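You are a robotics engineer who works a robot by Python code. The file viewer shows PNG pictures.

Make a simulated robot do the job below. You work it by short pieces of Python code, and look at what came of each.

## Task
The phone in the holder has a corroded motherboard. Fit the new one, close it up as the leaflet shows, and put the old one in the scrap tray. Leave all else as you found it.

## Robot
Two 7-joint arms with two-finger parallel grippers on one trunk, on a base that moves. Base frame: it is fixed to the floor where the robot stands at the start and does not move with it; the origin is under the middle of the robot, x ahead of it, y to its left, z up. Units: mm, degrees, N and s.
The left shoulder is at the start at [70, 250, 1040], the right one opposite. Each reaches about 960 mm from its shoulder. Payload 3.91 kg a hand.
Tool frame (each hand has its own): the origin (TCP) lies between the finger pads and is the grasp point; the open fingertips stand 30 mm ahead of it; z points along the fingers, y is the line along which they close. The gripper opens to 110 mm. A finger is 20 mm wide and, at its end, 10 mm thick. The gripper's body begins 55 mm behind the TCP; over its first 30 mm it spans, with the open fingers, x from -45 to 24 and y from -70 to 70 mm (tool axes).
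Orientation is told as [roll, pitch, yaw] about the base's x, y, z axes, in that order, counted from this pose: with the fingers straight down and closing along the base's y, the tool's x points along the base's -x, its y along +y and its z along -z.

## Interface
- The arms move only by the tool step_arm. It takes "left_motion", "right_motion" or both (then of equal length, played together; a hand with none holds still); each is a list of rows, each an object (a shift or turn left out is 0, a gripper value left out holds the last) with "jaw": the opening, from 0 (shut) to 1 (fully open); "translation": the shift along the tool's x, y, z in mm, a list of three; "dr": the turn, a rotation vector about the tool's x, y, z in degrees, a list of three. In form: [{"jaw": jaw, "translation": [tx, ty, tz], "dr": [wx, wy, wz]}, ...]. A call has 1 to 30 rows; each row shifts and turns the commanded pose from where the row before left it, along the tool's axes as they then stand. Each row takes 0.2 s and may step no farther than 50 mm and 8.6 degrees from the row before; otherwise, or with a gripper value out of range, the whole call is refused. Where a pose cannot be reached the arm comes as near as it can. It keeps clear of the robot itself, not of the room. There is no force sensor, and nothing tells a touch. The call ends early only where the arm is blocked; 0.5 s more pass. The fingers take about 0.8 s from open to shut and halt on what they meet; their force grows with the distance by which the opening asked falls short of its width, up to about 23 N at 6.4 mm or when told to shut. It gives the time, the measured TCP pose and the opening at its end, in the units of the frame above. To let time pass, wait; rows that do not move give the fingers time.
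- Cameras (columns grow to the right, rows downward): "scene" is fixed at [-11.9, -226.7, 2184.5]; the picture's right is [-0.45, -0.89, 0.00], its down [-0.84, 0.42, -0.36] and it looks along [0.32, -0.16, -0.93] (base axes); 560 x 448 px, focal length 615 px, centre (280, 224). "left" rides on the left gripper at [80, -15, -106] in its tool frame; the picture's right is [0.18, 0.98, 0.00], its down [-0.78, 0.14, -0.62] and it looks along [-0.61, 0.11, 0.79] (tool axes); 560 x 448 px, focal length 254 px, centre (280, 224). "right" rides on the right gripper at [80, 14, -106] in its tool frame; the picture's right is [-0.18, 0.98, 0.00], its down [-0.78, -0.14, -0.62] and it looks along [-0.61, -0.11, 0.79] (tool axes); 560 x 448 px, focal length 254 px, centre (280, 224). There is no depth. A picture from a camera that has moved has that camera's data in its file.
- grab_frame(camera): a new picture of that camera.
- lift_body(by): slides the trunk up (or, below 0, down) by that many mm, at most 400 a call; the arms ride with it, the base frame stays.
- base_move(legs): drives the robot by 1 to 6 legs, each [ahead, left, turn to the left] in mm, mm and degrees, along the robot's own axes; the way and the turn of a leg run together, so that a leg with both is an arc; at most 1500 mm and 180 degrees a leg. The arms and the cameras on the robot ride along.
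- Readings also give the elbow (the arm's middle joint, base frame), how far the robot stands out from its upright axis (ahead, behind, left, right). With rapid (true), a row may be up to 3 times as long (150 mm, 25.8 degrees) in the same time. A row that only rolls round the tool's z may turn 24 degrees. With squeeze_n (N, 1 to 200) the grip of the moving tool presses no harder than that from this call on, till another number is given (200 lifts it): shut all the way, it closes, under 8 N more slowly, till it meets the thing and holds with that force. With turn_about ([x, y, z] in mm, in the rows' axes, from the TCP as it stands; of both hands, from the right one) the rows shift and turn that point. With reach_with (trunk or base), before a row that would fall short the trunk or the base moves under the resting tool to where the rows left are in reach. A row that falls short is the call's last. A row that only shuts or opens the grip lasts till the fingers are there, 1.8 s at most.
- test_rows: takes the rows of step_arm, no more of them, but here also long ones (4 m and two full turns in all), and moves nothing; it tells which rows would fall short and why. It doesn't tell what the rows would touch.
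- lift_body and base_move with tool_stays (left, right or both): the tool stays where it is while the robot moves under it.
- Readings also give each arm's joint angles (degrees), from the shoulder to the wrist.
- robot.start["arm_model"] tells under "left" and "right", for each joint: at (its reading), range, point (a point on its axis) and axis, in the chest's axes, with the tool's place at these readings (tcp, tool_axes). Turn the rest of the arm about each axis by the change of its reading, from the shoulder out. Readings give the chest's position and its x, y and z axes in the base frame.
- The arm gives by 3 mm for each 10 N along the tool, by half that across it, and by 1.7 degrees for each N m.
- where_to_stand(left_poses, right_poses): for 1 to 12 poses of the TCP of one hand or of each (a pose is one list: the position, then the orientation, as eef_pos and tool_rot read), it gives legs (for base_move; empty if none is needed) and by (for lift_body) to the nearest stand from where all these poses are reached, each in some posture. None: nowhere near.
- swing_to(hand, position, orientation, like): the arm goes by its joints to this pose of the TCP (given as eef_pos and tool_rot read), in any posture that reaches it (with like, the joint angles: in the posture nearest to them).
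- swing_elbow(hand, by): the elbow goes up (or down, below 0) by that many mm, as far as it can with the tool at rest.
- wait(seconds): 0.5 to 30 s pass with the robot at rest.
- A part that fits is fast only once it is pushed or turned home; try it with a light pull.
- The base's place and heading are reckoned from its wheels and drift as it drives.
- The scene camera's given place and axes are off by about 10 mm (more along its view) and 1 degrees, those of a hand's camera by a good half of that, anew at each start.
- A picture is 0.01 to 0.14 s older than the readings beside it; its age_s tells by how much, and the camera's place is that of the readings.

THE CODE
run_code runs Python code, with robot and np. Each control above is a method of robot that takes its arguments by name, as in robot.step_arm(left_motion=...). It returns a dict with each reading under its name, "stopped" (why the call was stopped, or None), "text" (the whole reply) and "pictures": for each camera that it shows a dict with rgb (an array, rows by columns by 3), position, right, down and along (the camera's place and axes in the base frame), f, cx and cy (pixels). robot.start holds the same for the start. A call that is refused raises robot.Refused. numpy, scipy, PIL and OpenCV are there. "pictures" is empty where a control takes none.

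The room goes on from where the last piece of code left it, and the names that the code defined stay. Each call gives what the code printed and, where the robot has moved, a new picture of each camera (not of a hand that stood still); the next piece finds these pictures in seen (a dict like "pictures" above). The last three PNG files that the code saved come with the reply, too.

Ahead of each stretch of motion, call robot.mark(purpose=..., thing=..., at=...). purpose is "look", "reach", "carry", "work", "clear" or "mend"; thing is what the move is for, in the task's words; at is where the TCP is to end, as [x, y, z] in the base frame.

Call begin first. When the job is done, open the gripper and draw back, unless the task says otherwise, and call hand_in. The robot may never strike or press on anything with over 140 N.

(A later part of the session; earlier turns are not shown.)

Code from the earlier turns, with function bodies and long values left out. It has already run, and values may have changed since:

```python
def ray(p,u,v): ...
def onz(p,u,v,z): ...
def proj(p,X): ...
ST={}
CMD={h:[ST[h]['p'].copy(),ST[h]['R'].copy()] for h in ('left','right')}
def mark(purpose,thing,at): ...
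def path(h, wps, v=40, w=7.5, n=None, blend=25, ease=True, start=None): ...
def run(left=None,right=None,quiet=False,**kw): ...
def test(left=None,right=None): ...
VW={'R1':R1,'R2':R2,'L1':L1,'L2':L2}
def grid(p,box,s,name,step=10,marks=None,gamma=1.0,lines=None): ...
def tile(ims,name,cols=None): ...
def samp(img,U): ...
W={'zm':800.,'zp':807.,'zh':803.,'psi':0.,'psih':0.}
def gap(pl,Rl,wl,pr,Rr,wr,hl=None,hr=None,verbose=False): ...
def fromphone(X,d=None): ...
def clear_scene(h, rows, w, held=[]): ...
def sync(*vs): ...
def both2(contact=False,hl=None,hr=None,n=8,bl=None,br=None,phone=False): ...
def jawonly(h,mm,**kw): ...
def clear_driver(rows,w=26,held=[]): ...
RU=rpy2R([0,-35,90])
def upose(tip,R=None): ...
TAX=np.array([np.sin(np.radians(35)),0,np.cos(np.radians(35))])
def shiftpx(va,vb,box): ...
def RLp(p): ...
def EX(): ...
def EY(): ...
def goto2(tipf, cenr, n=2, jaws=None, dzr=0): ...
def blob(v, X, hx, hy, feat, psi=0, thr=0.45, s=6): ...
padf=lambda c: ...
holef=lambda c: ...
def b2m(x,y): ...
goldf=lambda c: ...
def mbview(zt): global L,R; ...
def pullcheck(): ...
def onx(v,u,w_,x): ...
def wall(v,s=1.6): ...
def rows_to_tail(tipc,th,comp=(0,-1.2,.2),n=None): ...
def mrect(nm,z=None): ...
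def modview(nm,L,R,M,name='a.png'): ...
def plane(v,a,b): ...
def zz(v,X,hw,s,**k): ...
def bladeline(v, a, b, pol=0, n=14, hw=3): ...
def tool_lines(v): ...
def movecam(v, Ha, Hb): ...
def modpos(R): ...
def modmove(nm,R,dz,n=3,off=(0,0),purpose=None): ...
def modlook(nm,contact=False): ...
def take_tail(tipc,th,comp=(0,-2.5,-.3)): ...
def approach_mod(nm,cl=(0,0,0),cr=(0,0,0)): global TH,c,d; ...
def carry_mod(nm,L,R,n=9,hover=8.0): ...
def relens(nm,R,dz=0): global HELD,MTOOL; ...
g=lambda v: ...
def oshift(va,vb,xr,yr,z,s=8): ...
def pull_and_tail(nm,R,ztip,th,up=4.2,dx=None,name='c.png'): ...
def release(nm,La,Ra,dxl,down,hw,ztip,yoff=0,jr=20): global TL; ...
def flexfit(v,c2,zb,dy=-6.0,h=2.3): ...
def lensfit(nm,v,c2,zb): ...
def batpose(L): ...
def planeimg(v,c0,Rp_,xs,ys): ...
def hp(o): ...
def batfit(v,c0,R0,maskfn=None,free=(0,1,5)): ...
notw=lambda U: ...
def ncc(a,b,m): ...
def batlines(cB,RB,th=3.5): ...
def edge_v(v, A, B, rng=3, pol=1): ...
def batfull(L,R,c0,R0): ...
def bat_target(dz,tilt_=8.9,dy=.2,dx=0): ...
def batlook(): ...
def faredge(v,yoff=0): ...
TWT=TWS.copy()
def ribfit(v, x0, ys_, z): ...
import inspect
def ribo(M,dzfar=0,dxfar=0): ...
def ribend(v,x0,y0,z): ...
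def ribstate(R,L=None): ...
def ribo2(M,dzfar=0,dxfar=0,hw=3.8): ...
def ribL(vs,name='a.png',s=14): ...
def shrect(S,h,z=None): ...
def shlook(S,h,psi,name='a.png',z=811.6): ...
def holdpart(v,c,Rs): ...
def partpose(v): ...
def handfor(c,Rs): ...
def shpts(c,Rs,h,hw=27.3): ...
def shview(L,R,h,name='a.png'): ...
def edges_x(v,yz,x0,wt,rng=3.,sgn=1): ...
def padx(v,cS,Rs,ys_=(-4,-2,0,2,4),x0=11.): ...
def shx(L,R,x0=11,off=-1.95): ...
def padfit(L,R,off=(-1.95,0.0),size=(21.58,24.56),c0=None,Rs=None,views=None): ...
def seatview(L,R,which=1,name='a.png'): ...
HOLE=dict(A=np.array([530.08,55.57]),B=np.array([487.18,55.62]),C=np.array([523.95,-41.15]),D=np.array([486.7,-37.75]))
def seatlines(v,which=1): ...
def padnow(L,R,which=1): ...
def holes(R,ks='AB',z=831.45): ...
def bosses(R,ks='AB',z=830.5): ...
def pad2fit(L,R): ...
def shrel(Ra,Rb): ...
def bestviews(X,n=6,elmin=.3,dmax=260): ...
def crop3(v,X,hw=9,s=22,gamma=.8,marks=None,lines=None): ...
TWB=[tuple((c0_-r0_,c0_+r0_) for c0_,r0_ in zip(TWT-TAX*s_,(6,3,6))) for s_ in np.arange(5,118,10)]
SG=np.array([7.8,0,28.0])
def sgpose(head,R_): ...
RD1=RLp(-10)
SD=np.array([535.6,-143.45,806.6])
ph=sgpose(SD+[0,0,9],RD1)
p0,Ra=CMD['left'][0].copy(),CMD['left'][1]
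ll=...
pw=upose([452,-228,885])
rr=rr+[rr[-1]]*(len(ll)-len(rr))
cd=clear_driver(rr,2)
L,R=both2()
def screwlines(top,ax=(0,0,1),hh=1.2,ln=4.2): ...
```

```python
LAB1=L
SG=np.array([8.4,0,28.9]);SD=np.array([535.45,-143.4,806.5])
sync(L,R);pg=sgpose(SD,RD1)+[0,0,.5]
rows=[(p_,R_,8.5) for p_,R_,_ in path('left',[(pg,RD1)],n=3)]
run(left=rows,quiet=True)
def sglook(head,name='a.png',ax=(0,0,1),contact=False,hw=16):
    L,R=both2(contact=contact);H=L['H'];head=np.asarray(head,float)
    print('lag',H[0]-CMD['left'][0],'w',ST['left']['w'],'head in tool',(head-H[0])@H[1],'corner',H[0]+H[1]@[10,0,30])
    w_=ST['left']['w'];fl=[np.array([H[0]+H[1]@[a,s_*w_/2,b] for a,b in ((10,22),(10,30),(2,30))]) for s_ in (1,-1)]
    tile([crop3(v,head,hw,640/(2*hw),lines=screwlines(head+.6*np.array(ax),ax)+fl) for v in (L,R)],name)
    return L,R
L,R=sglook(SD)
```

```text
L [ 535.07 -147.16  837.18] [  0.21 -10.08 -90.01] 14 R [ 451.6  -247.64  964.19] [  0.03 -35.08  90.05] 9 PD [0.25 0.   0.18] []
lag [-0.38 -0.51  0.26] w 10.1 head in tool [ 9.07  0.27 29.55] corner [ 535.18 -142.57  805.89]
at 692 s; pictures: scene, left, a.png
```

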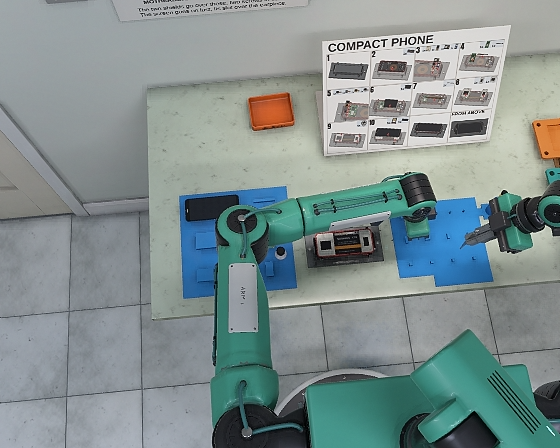

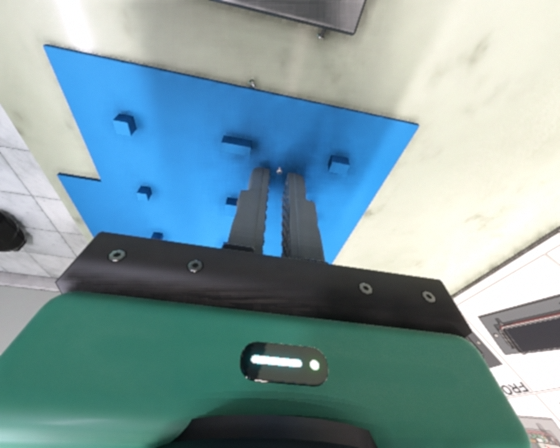

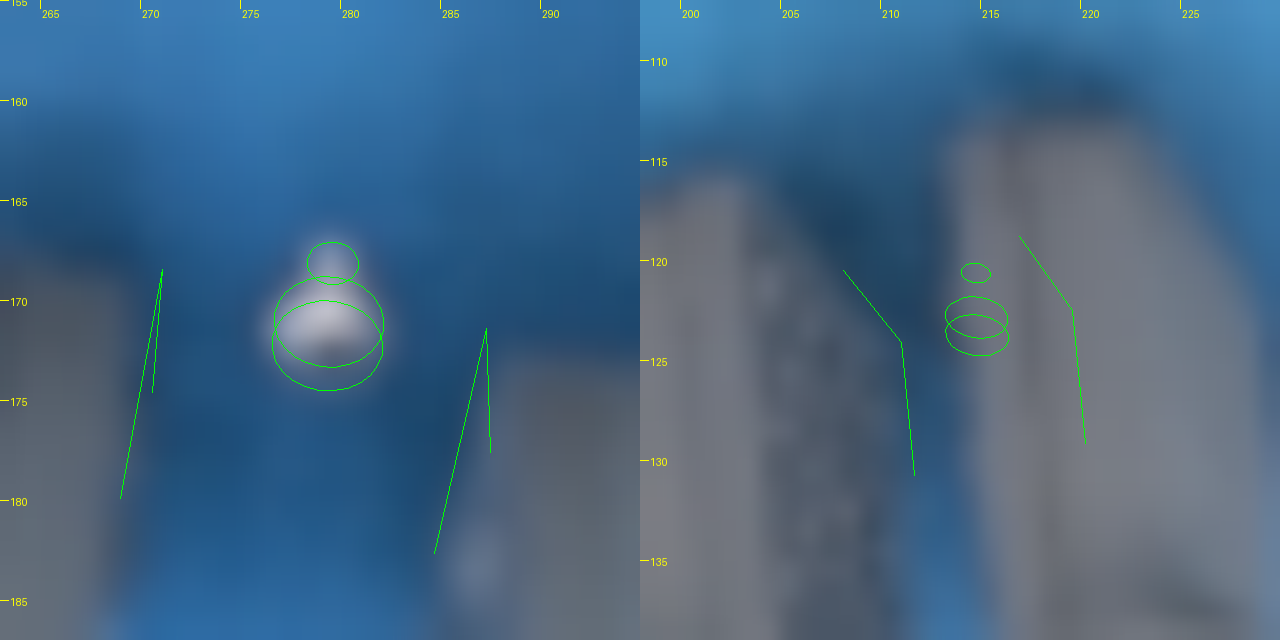

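```python
sync(L);H=L['H'];SG=np.array([8.1,0,28.7]);e=H[1]@((SD-H[0])@H[1]-SG);print(e)
p0=CMD['left'][0].copy()
run(left=[(p0+e*.7,RD1,None),(p0+e,RD1,None)],quiet=True)
L,R=sglook(SD)
Ht=(SD-L['H'][0])@L['H'][1]
if abs(Ht[1])<.45 and 7<Ht[0]<8.7 and 27.9<Ht[2]<29.1:
    jawonly('left',2.3)
    L,R=sglook(SD,'b.png')
```

```text
[ 0.27  0.81 -1.01]
L [ 536.15 -146.62  835.85] [  0.2  -10.05 -90.01] 14 R [ 451.63 -247.65  964.22] [  0.04 -35.08  90.04] 8 PD [0.25 0.   0.18] []
lag [ 0.81 -0.27 -0.33] w 10.1 head in tool [ 8.29 -0.8  28.33] corner [ 536.26 -142.01  804.56]
at 692 s; pictures: scene, a.png
```

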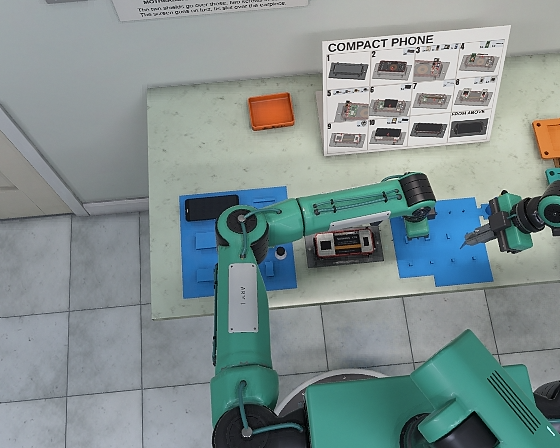

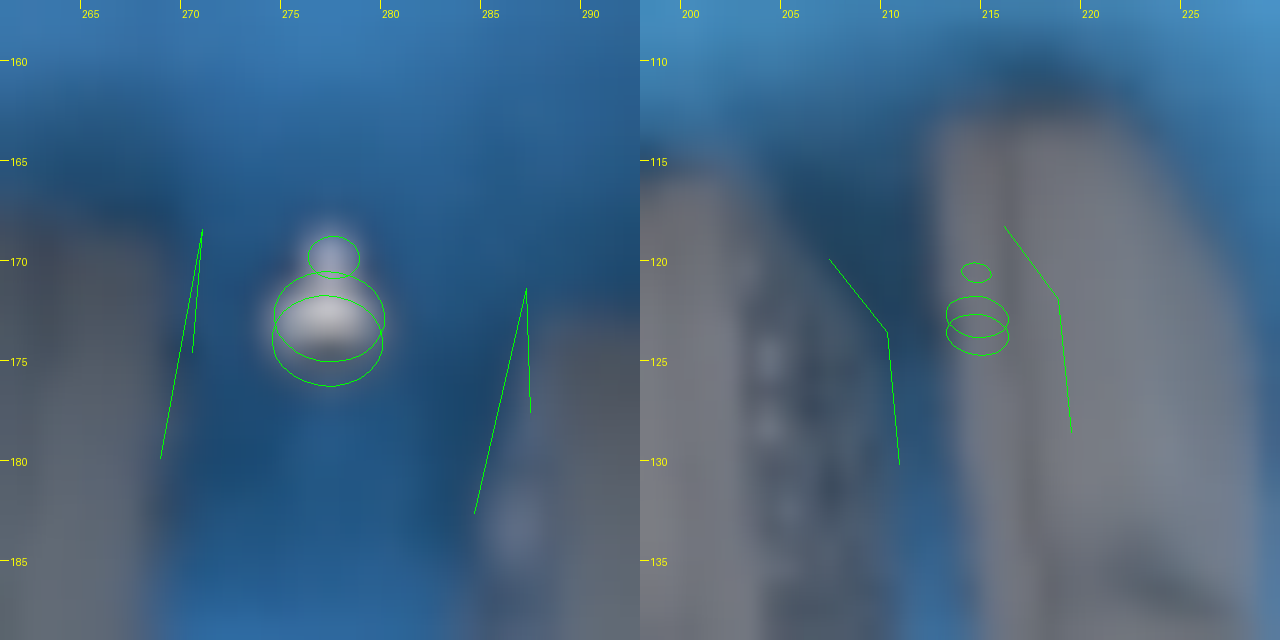

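```python
sync(L);p0=CMD['left'][0].copy();e=np.array([-.4,.1,.25])
run(left=[(p0+e,RD1,None)],quiet=True)
L,R=sglook(SD)
Ht=(SD-L['H'][0])@L['H'][1]
if abs(Ht[1])<.5 and 7<Ht[0]<8.8 and 27.9<Ht[2]<29.2:
    jawonly('left',2.3)
    L,R=sglook(SD,'b.png')
```

```text
L [ 536.06 -146.7   835.86] [  0.21 -10.05 -90.  ] 14 R [ 451.62 -247.58  964.23] [  0.03 -35.08  90.04] 8 PD [0.25 0.   0.18] []
lag [ 0.3  -0.18 -0.24] w 10.1 head in tool [ 8.37 -0.71 28.33] corner [ 536.17 -142.08  804.57]
at 693 s; pictures: scene, a.png
```

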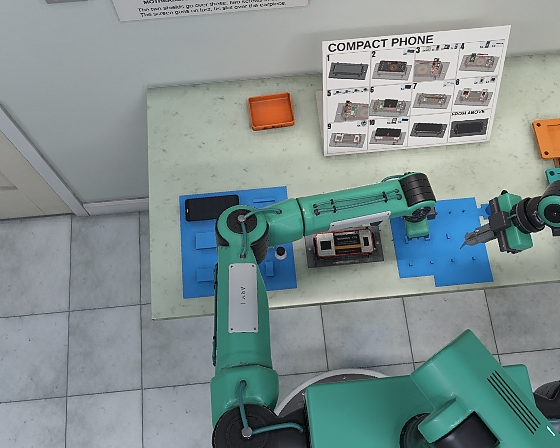

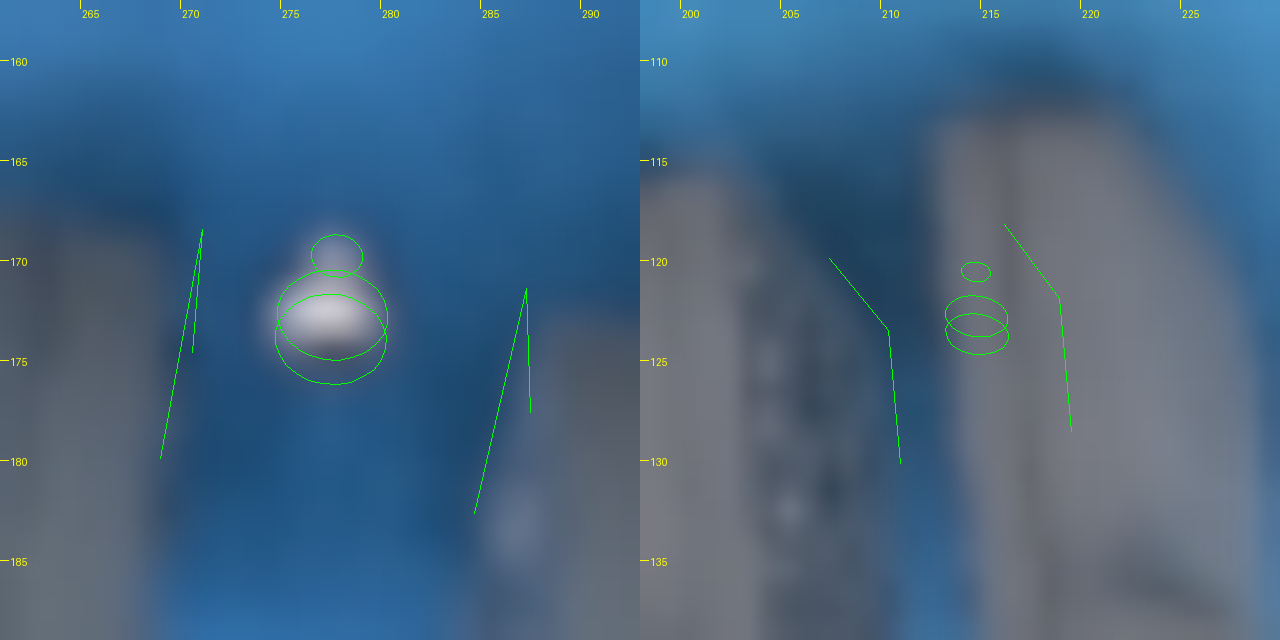

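```python
p0=CMD['left'][0].copy();e=np.array([-.4,.1,.2])
run(left=[(p0+e,RD1,None)],quiet=True)
L,R=sglook(SD)
Ht=(SD-L['H'][0])@L['H'][1]
if abs(Ht[1])<.5 and 7<Ht[0]<8.8 and 27.9<Ht[2]<29.2:
    jawonly('left',2.3)
    L,R=sglook(SD,'b.png')
```

```text
L [ 535.39 -146.64  836.05] [  0.23 -10.08 -89.99] 13 R [ 451.63 -247.65  964.22] [  0.04 -35.08  90.04] 8 PD [0.25 0.   0.18] []
lag [ 0.03 -0.22 -0.25] w 10.1 head in tool [ 8.36 -0.05 28.52] corner [ 535.51 -142.04  804.76]
left jaw 2.3 w 3.1 dt 0.6
L [ 535.14 -146.15  835.83] [  0.2  -10.02 -89.99] 13 R [ 451.61 -247.63  964.24] [  0.03 -35.08  90.04] 8 PD [0.25 0.   0.18] []
lag [-0.22  0.27 -0.46] w 3.1 head in tool [ 7.81  0.22 28.41] corner [ 535.24 -141.52  804.55]
at 694 s; pictures: scene, left, a.png, b.png
```

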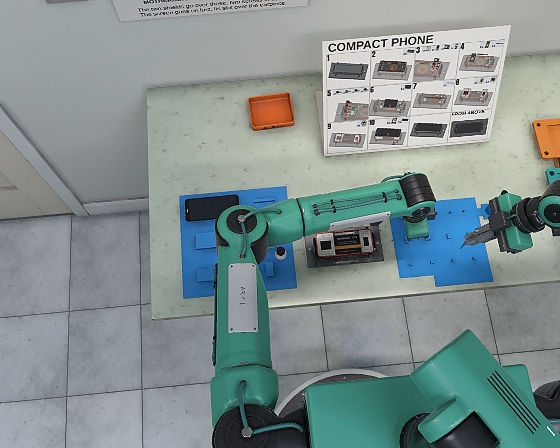

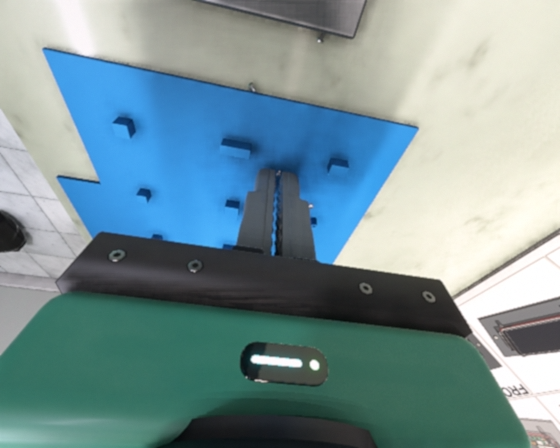

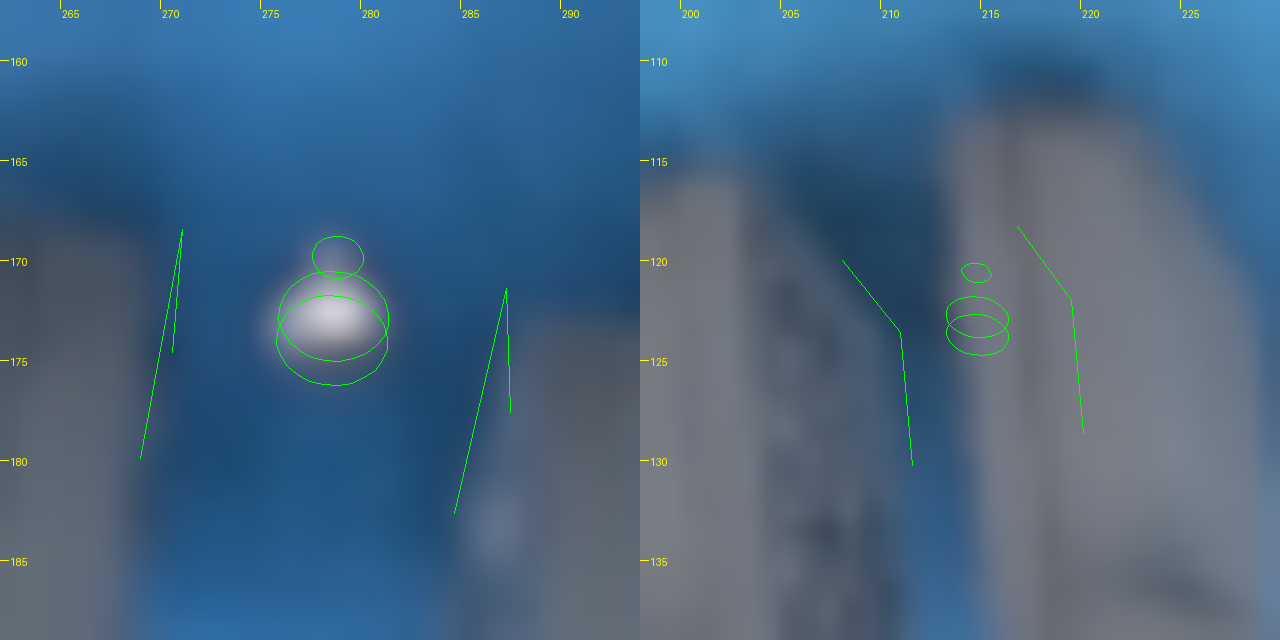

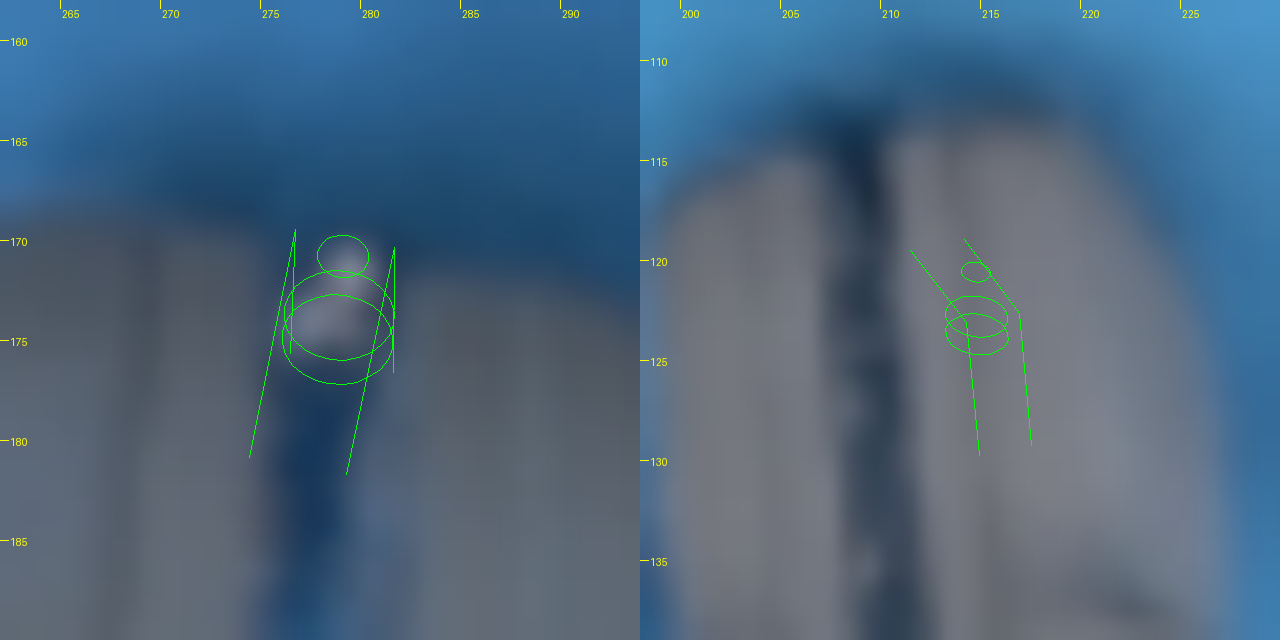

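```python
sync(L);HELD=L;SGH=(SD-L['H'][0])@L['H'][1];SAX=L['H'][1].T@[0,0,1.]
p0=CMD['left'][0].copy()
mark('carry','screw D',fromphone(np.r_[HOLE['D'],835])-RD1@SGH)
run(left=[(p0+[0,0,dz],RD1,None) for dz in (1.5,5,10)],quiet=True)
L,R=both2();hd=L['H'][0]+L['H'][1]@SGH;print(ST['left']['w'],hd)
tile([crop3(v,hd,16,20,lines=None) for v in (L,R)]+[crop3(L,hd,16,20,lines=screwlines(hd+[0,0,.6]))],'a.png')
```

```text
L [ 535.35 -146.24  846.11] [  0.2  -10.03 -89.98] 15 R [ 451.63 -247.37  964.12] [  0.02 -35.06  90.05] 10 PD [0.25 0.03 0.18] ['riyR']
3.1 [ 535.67 -143.5   816.78]
at 695 s; pictures: scene, left, a.png
```

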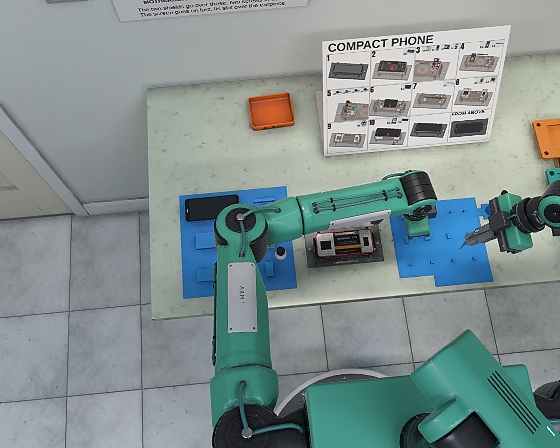

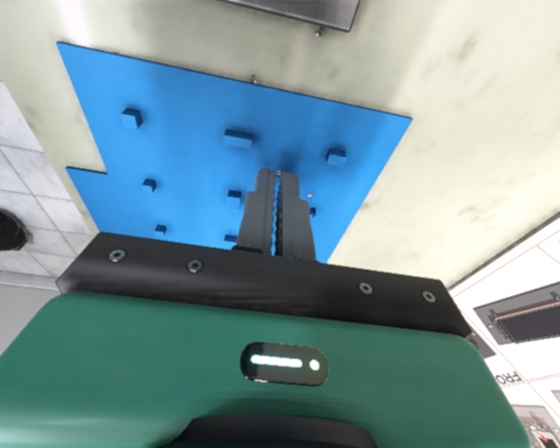

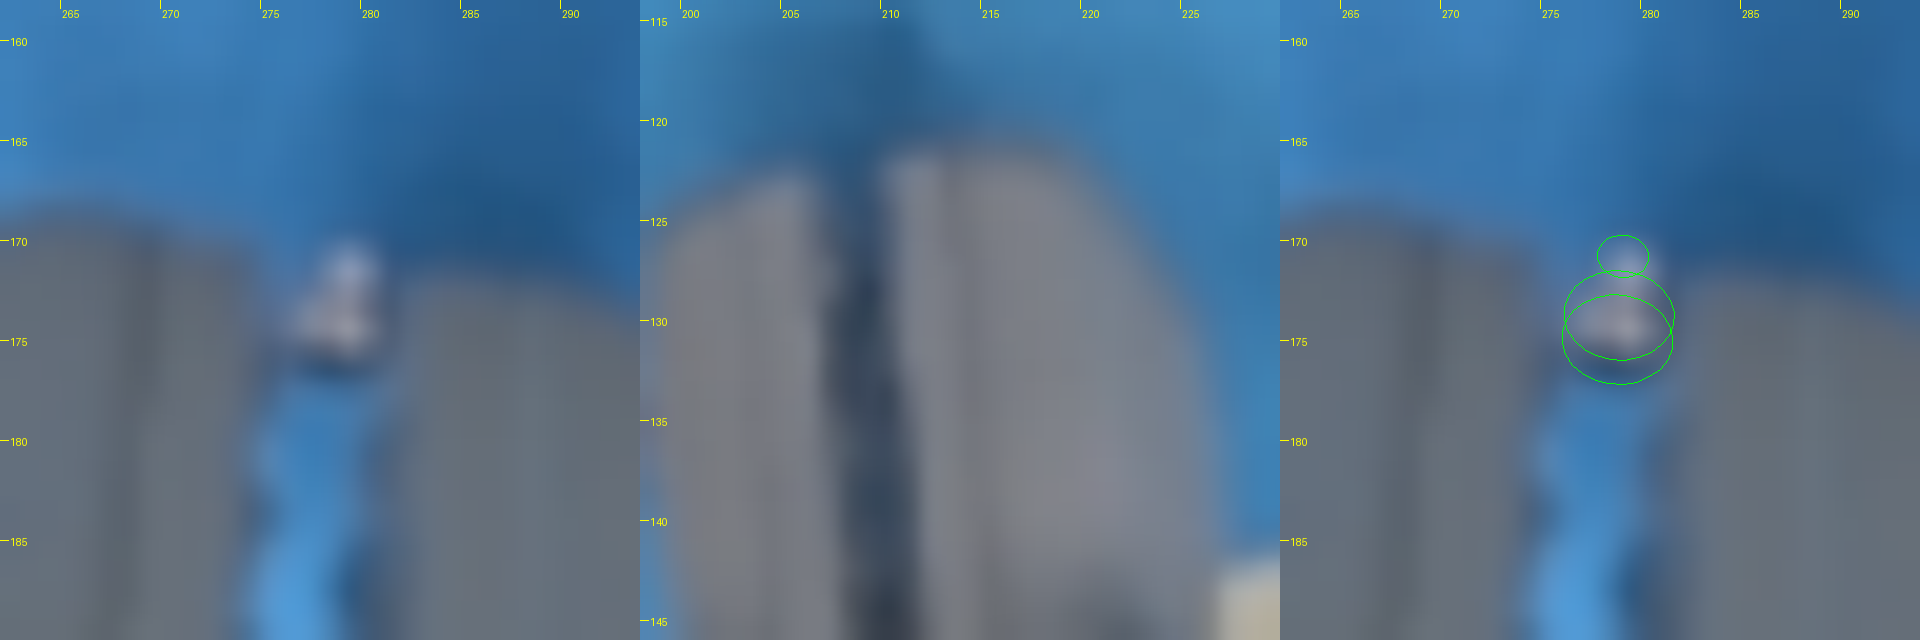

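```python
LAB2=HELD;LAB3=L
def lying(hc,az,beta):   # head centre, bearing of the shank, its dip
    d_=np.array([np.cos(np.radians(az))*np.cos(np.radians(beta)),np.sin(np.radians(az))*np.cos(np.radians(beta)),-np.sin(np.radians(beta))])
    return screwlines(np.asarray(hc,float)-.6*d_,-d_)
A0=np.array([540.3,-73.8,803.2]);B0=np.array([514,-98,803.2])
vsA=[LAB2,LAB3,VW['R175'],VW['R158']];vsB=[LAB2,LAB3,VW['R169'],VW['R153']]
tile([crop3(v,A0+[0,1,0],11,18,gamma=.9) for v in vsA]+[crop3(v,A0+[0,1,0],11,18,gamma=.9,lines=lying(A0,90,15)) for v in vsA],'a.png',cols=4)
tile([crop3(v,B0+[1,-1,0],11,18,gamma=.9) for v in vsB]+[crop3(v,B0+[1,-1,0],11,18,gamma=.9,lines=lying(B0,-50,15)) for v in vsB],'b.png',cols=4)
print(LAB2['position'],LAB3['position'])
```

```text
[523.14 -47.58 932.6 ] [523.34 -47.66 942.87]
at 695 s; pictures: a.png, b.png
```

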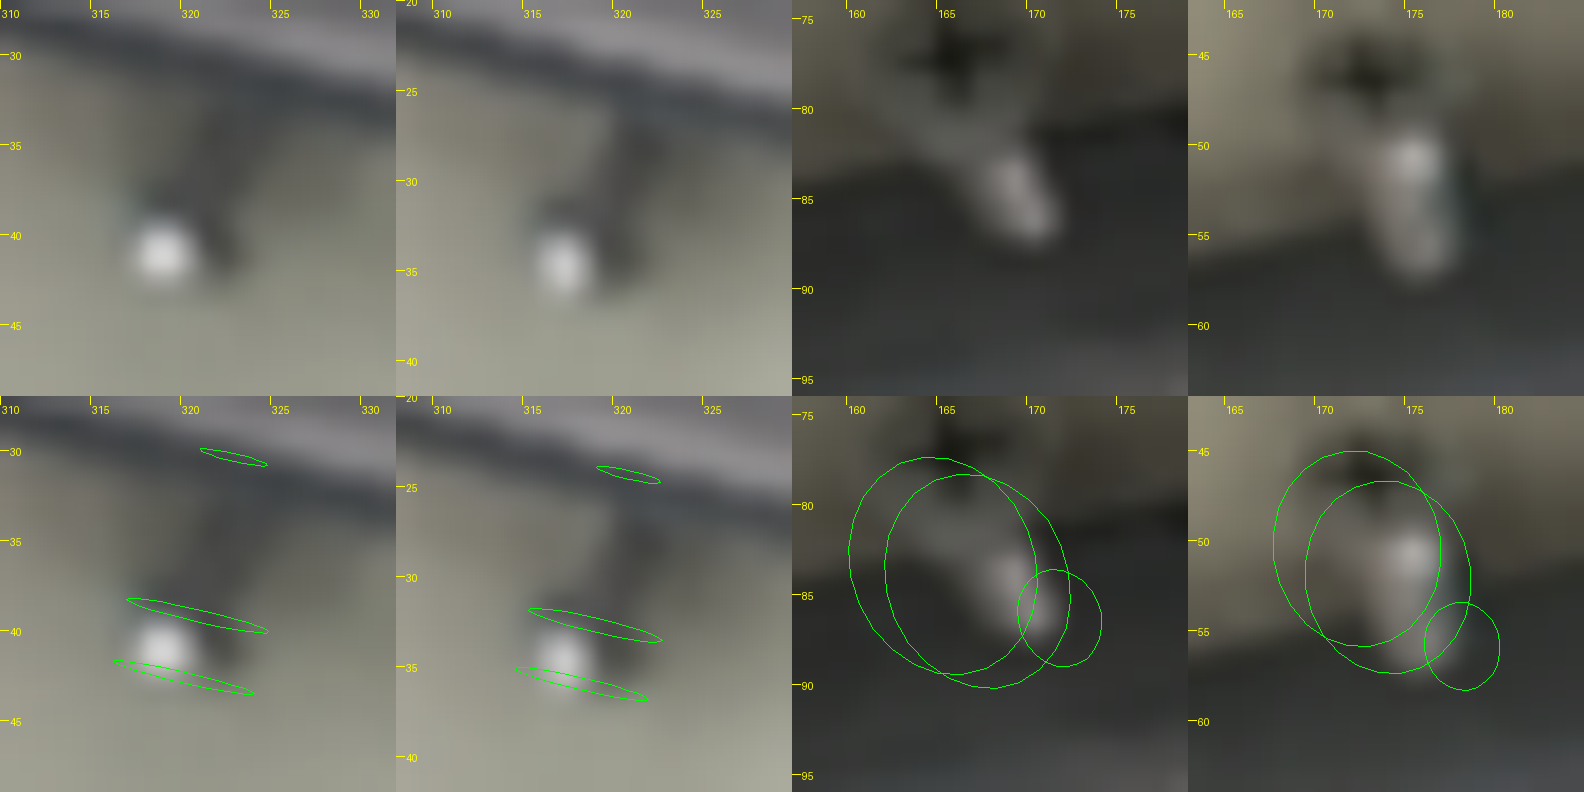

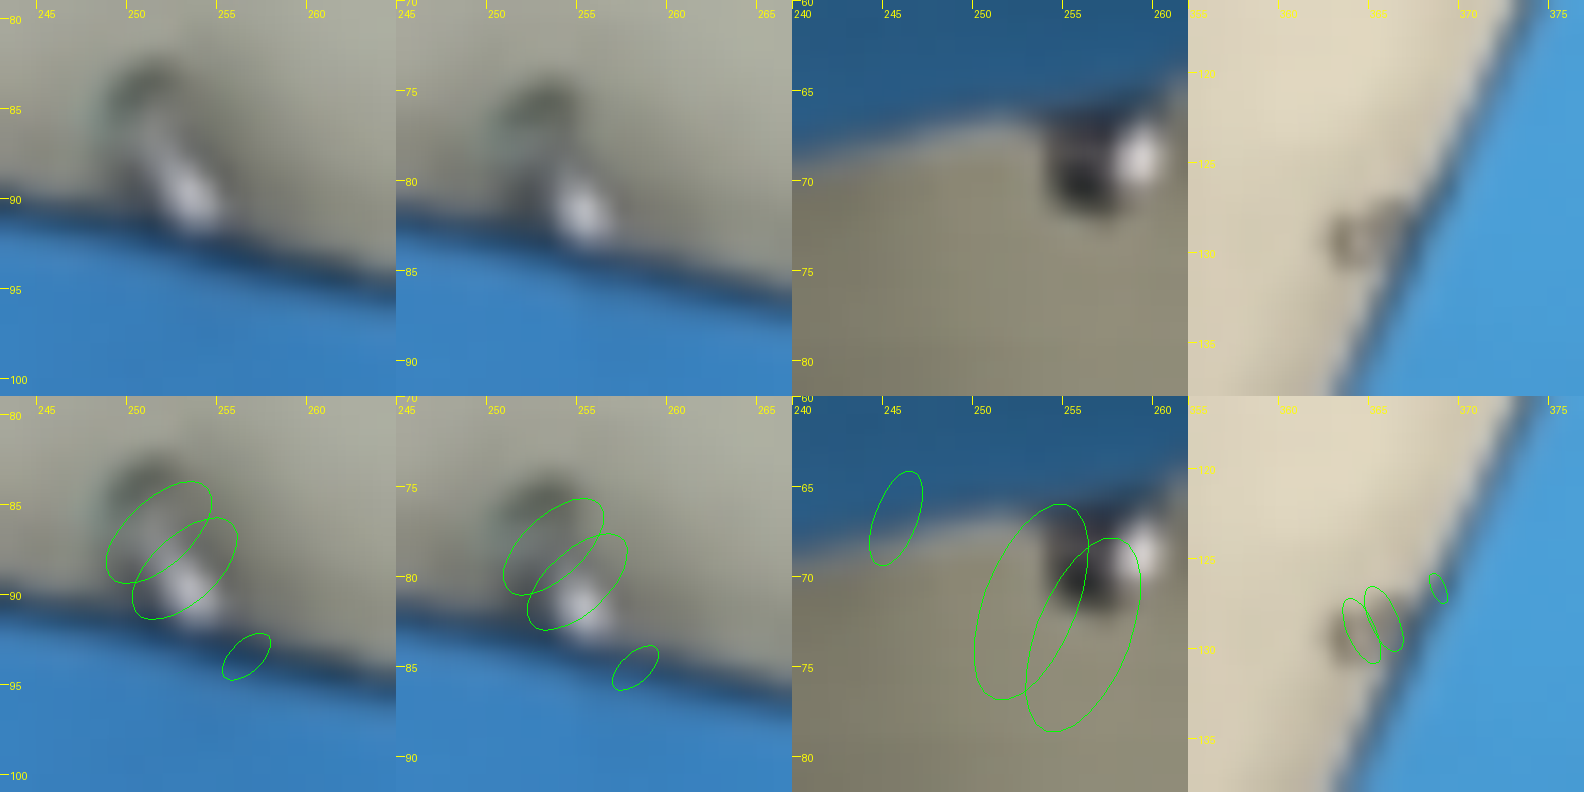

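```python
ob=[(VW['R175'],(165.7,77.3)),(VW['R158'],(173,46.5)),(LAB2,(320.2,42.3)),(LAB3,(318.4,35.8))]
def tri2(ob):
    A_=np.zeros((3,3));b_=np.zeros(3)
    for v,u in ob:
        o,dd=ray(v,*u);dd=dd/np.linalg.norm(dd);P=np.eye(3)-np.outer(dd,dd);A_+=P;b_+=P@o
    X=np.linalg.solve(A_,b_);return X,[np.round(proj(v,X)-u,1).tolist() for v,u in ob]
print('A cross',tri2(ob))
print('A tip',tri2([(VW['R175'],(170.3,85.5)),(VW['R158'],(176,55.5)),(LAB2,(323.3,32.7)),(LAB3,(321.2,26.5))]))
print({k:round(W[k],2) for k in W if k.startswith('z')})
tile([grid(VW['R175'],(150,62,186,98),20,None,step=5,gamma=.6),grid(VW['R158'],(156,32,192,68),20,None,step=5,gamma=.6)],'a.png')
```

```text
A cross (array([540.2 , -74.47, 801.75]), [[-0.9, 0.8], [-0.9, -0.6], [-0.5, -0.5], [-0.5, -0.5]])
A tip (array([540.64, -70.99, 802.39]), [[-0.5, 0.4], [0.4, -0.4], [0.0, -0.1], [0.0, -0.0]])
{'zm': 802.5, 'zp': 810.67, 'zh': 804.52, 'zs': 834.53, 'zsh': 831.42, 'zr': 830.41, 'zrim': np.float64(832.26)}
at 695 s; pictures: a.png
```

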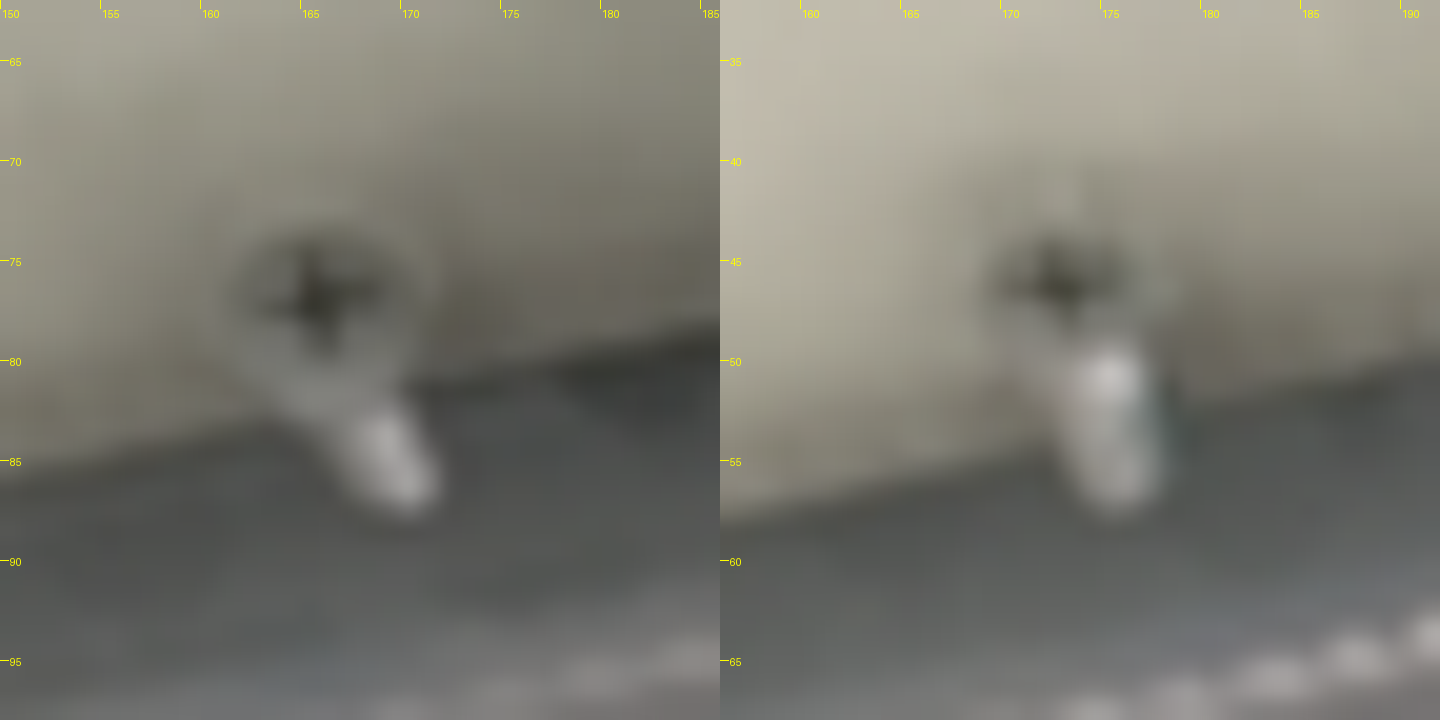

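```python
sync(L)
STIP=(onz(HELD,279.3,171.3,802.5)-HELD['H'][0])@HELD['H'][1];print(STIP,SGH)
def tipw_(v): return v['H'][0]+v['H'][1]@STIP
p0=CMD['left'][0].copy();pt=fromphone(np.r_[HOLE['D'],831.45+3.5])-RD1@STIP
rows=path('left',[(p0+[-2,6,26],RD1),(pt+[5,-12,12],RD1),(pt,RD1)],v=24,blend=12)
print(len(rows),clear_scene('left',rows,3));test(left=rows)
mark('carry','screw D',pt)
run(left=rows,quiet=True)
def holelook(k,name='a.png',contact=False,hw=14):
    L,R=both2(contact=contact);t=tipw_(L);h_=fromphone(np.r_[HOLE[k],831.45])
    print('w',ST['left']['w'],'lag',L['H'][0]-CMD['left'][0],'tip-hole',t-h_,'corner z',(L['H'][0]+L['H'][1]@[10,0,30])[2].round(2))
    tile([crop3(L,h_,hw,640/(2*hw),gamma=.8),crop3(L,h_,hw,640/(2*hw),gamma=.8,lines=screwlines(t+[0,0,4.3],ln=4.3)+[[t,np.r_[t[:2],831.45]]],marks=[h_])],name)
    return L,R
L,R=holelook('D')
```

```text
[ 7.88  0.39 32.46] [ 7.81  0.22 28.41]
7 [(97, 25), (112, 40), (114, 42), (93, 44), (53, 46), (11, 43), (4, 36)]
every row is in reach
L [486.61 -38.91 870.03] [  0.15 -10.06 -89.92] 7 R [ 451.59 -247.36  964.24] [  0.02 -35.09  90.13] 15 PD [0.08 0.14 0.14] ['roxF', 'royR', 'rixN', 'roxF', 'riyR']
w 3.1 lag [-0.13  1.    1.75] tip-hole [0.16 0.84 5.24] corner z 838.75
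at 696 s; pictures: scene, left, a.png
```

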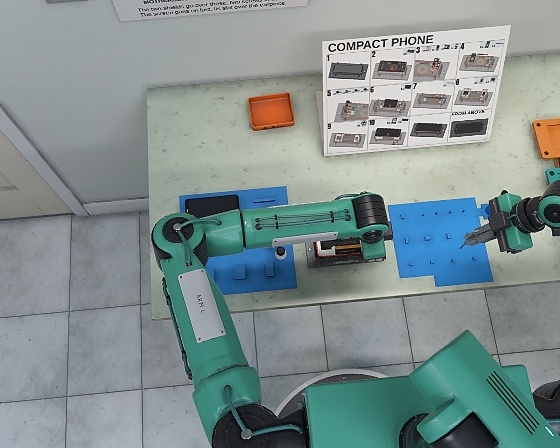

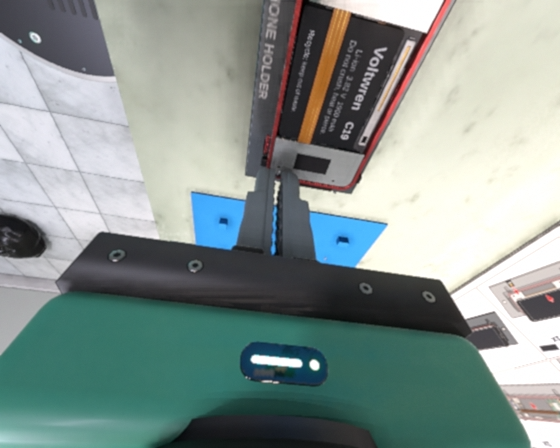

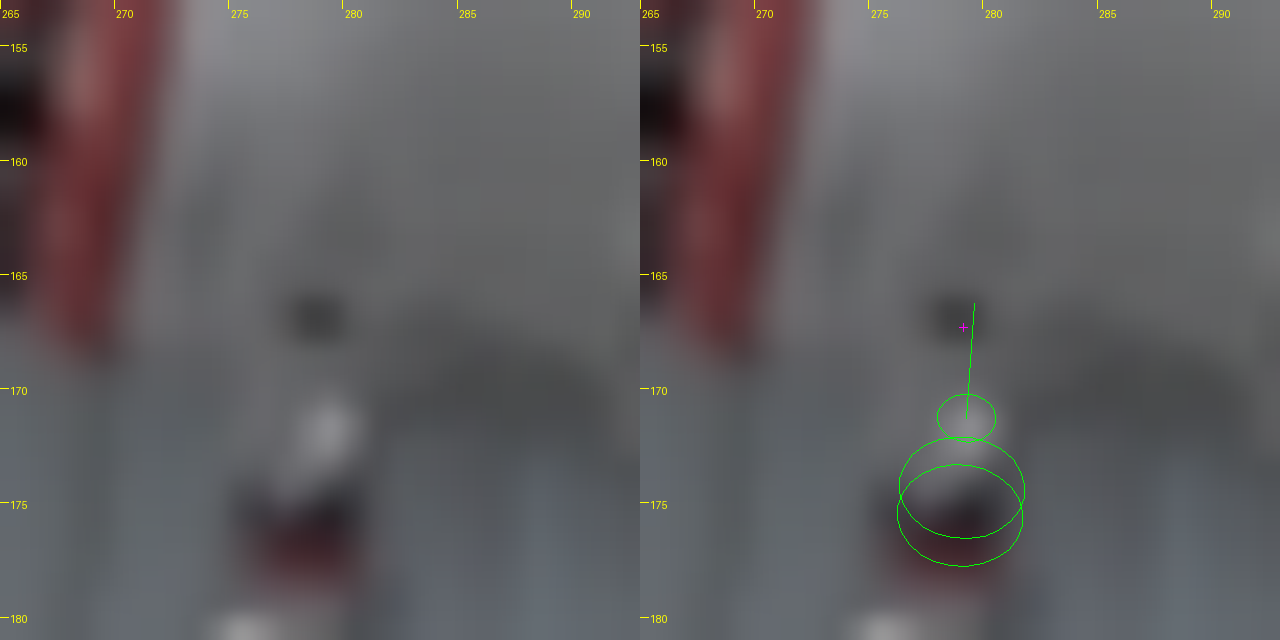

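```python
def darkc(v,u,r=2.6,sg=-1):
    for _ in range(3):
        U=np.stack(np.meshgrid(u[0]+np.arange(-r,r+.01,.2),u[1]+np.arange(-r,r+.01,.2)),-1);o=sg*samp(v['rgbf'],U).mean(-1);m=np.median(o)
        w_=np.clip(o-m-.4*(o.max()-m),0,None);u=(U*w_[...,None]).sum((0,1))/w_.sum()
    return u
uh=darkc(L,np.array([278.9,166.9]));HW=onz(L,*uh,831.45);print(uh,HW,tipw_(L)-HW)
sync(L);p0=CMD['left'][0].copy();e=HW+[0,0,1.8]-tipw_(L);e[0]*=.7
run(left=[(p0+e*[.7,.7,.4],RD1,None),(p0+e*[1,1,.8],RD1,None),(p0+e,RD1,None)],quiet=True)
Lpre=L;L,R=holelook('D');print('vs seen hole',tipw_(L)-HW,'scene shift',oshift(Lpre,L,(496,530),(-36,-18),831.45))
```

```text
[278.91 166.93] [486.72 -37.41 831.45] [0.37 0.59 5.24]
L [486.62 -40.21 866.73] [  0.1   -9.99 -89.98] 6 R [ 451.65 -247.68  964.11] [  0.04 -35.1   90.12] 15 PD [0.07 0.16 0.14] ['roxF', 'royR', 'rixN', 'roxF', 'riyR']
w 3.1 lag [ 0.27 -0.72  0.15] tip-hole [ 0.16 -0.43  1.95] corner z 835.45
vs seen hole [ 0.35 -0.68  1.95] scene shift (np.float32(-0.01), np.float32(0.02), 1.0)
at 697 s; pictures: scene, left, a.png
```

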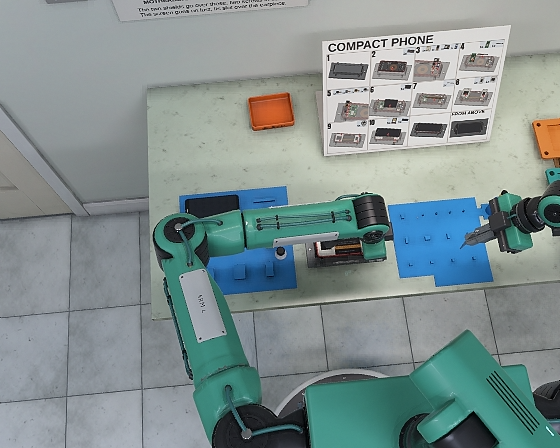

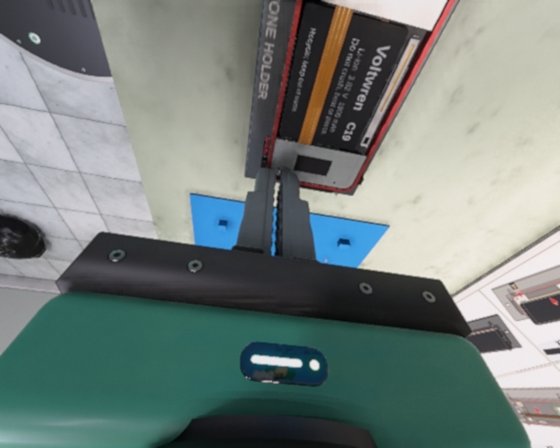

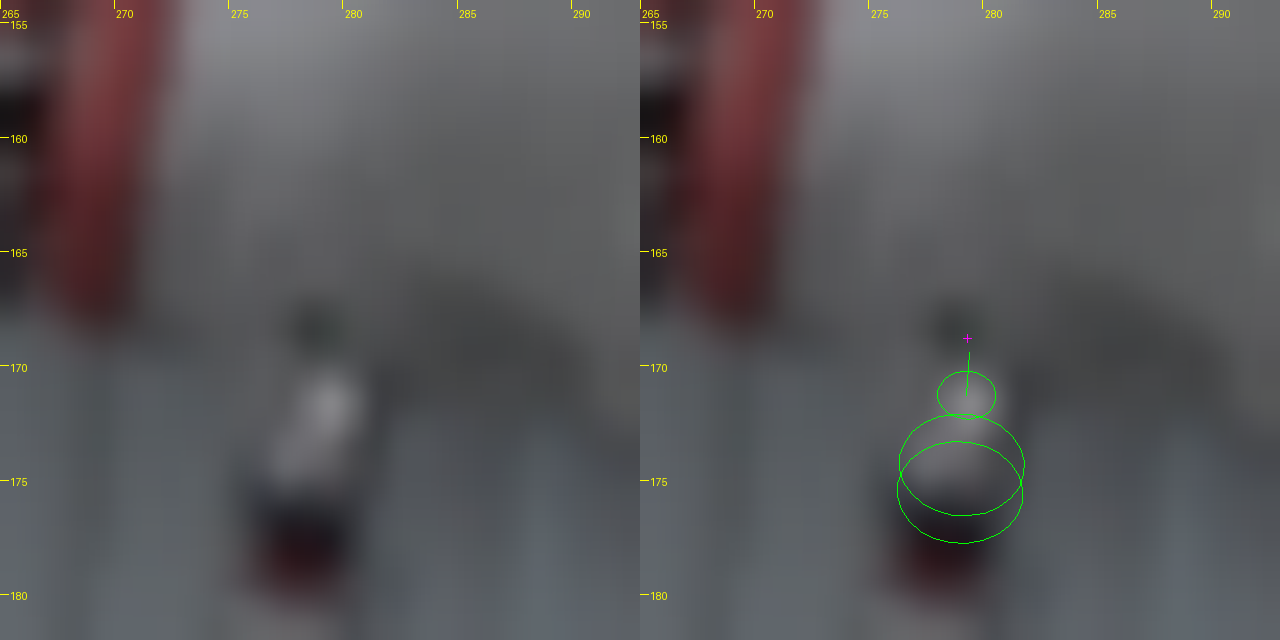

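```python
STIP[1]=.25
sync(L);p0=CMD['left'][0].copy();e=np.array([-.2,.35,-1.3])
run(left=[(p0+e*[1,1,.5],RD1,None),(p0+e,RD1,None)],quiet=True)
Lpre=L;L,R=holelook('D');print('vs seen hole',tipw_(L)-HW,'scene shift',oshift(Lpre,L,(496,530),(-36,-18),831.45))
```

```text
L [485.99 -40.14 864.76] [  0.12  -9.98 -89.97] 6 R [ 451.73 -247.49  964.07] [  0.03 -35.09  90.1 ] 14 PD [0.03 0.15 0.14] ['roxF', 'royR', 'rixN', 'riyR']
w 3.1 lag [-0.44 -0.28 -0.68] tip-hole [-0.56 -0.35 -0.03] corner z 833.48
vs seen hole [-0.42 -0.6  -0.03] scene shift (np.float32(0.01), np.float32(-0.05), 1.0)
at 698 s; pictures: scene, a.png
```

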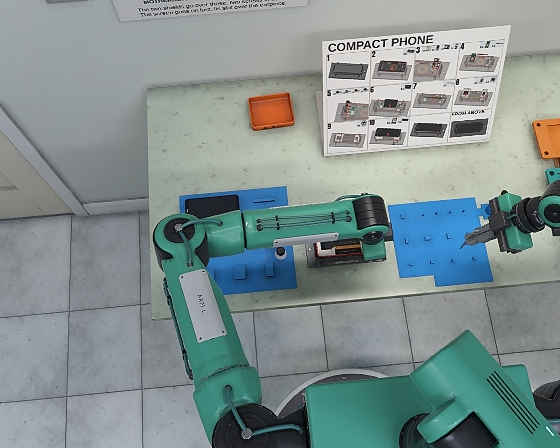

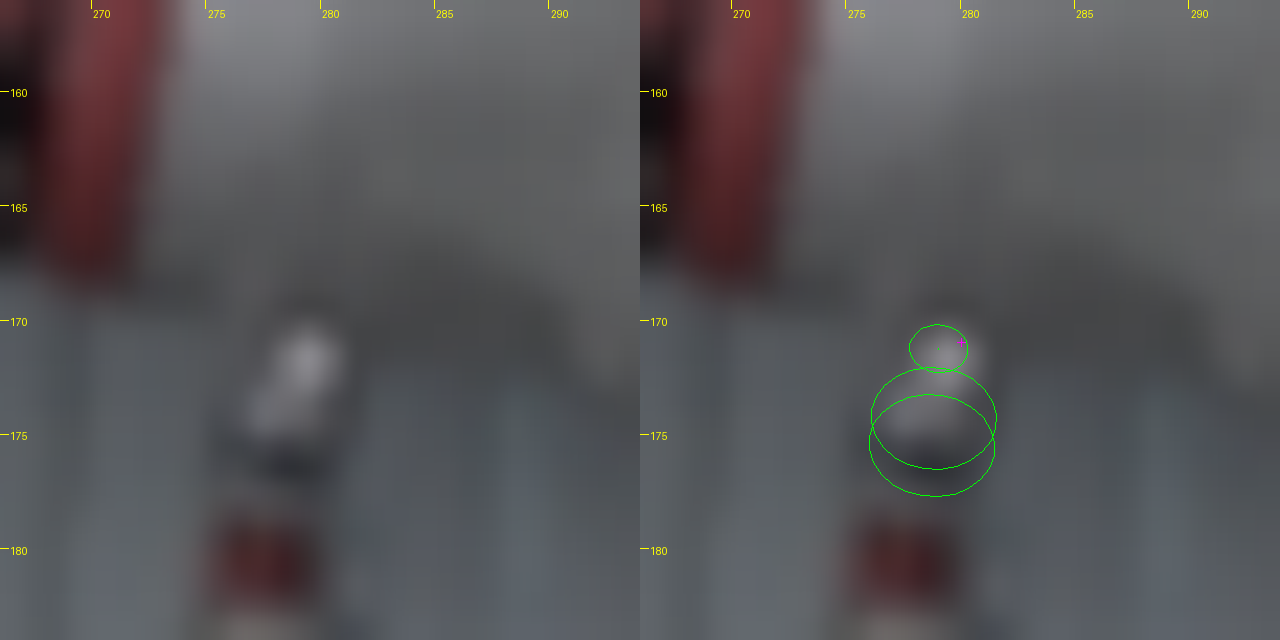

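```python
sync(L);p0=CMD['left'][0].copy();e=np.array([.15,.55,.1])
run(left=[(p0+e,RD1,None)],quiet=True)
Lpre=L;L,R=holelook('D');print('vs seen hole',tipw_(L)-HW,'scene shift',oshift(Lpre,L,(496,530),(-36,-18),831.45),'screw',shiftpx(Lpre,L,(275,168,283,178)))
```

```text
L [485.53 -39.99 864.39] [  0.09  -9.99 -89.96] 6 R [ 451.62 -247.57  964.12] [  0.02 -35.1   90.12] 15 PD [0.07 0.14 0.13] ['roxF', 'royR', 'rixN', 'roxF', 'riyR']
w 3.1 lag [-0.6  -0.4  -0.46] tip-hole [-1.07 -0.2  -0.39] corner z 833.11
vs seen hole [-0.88 -0.45 -0.39] scene shift (np.float32(0.03), np.float32(0.01), 1.0) screw (array([-0.03, -0.12], dtype=float32), 0.964)
at 698 s; pictures: scene, a.png
```

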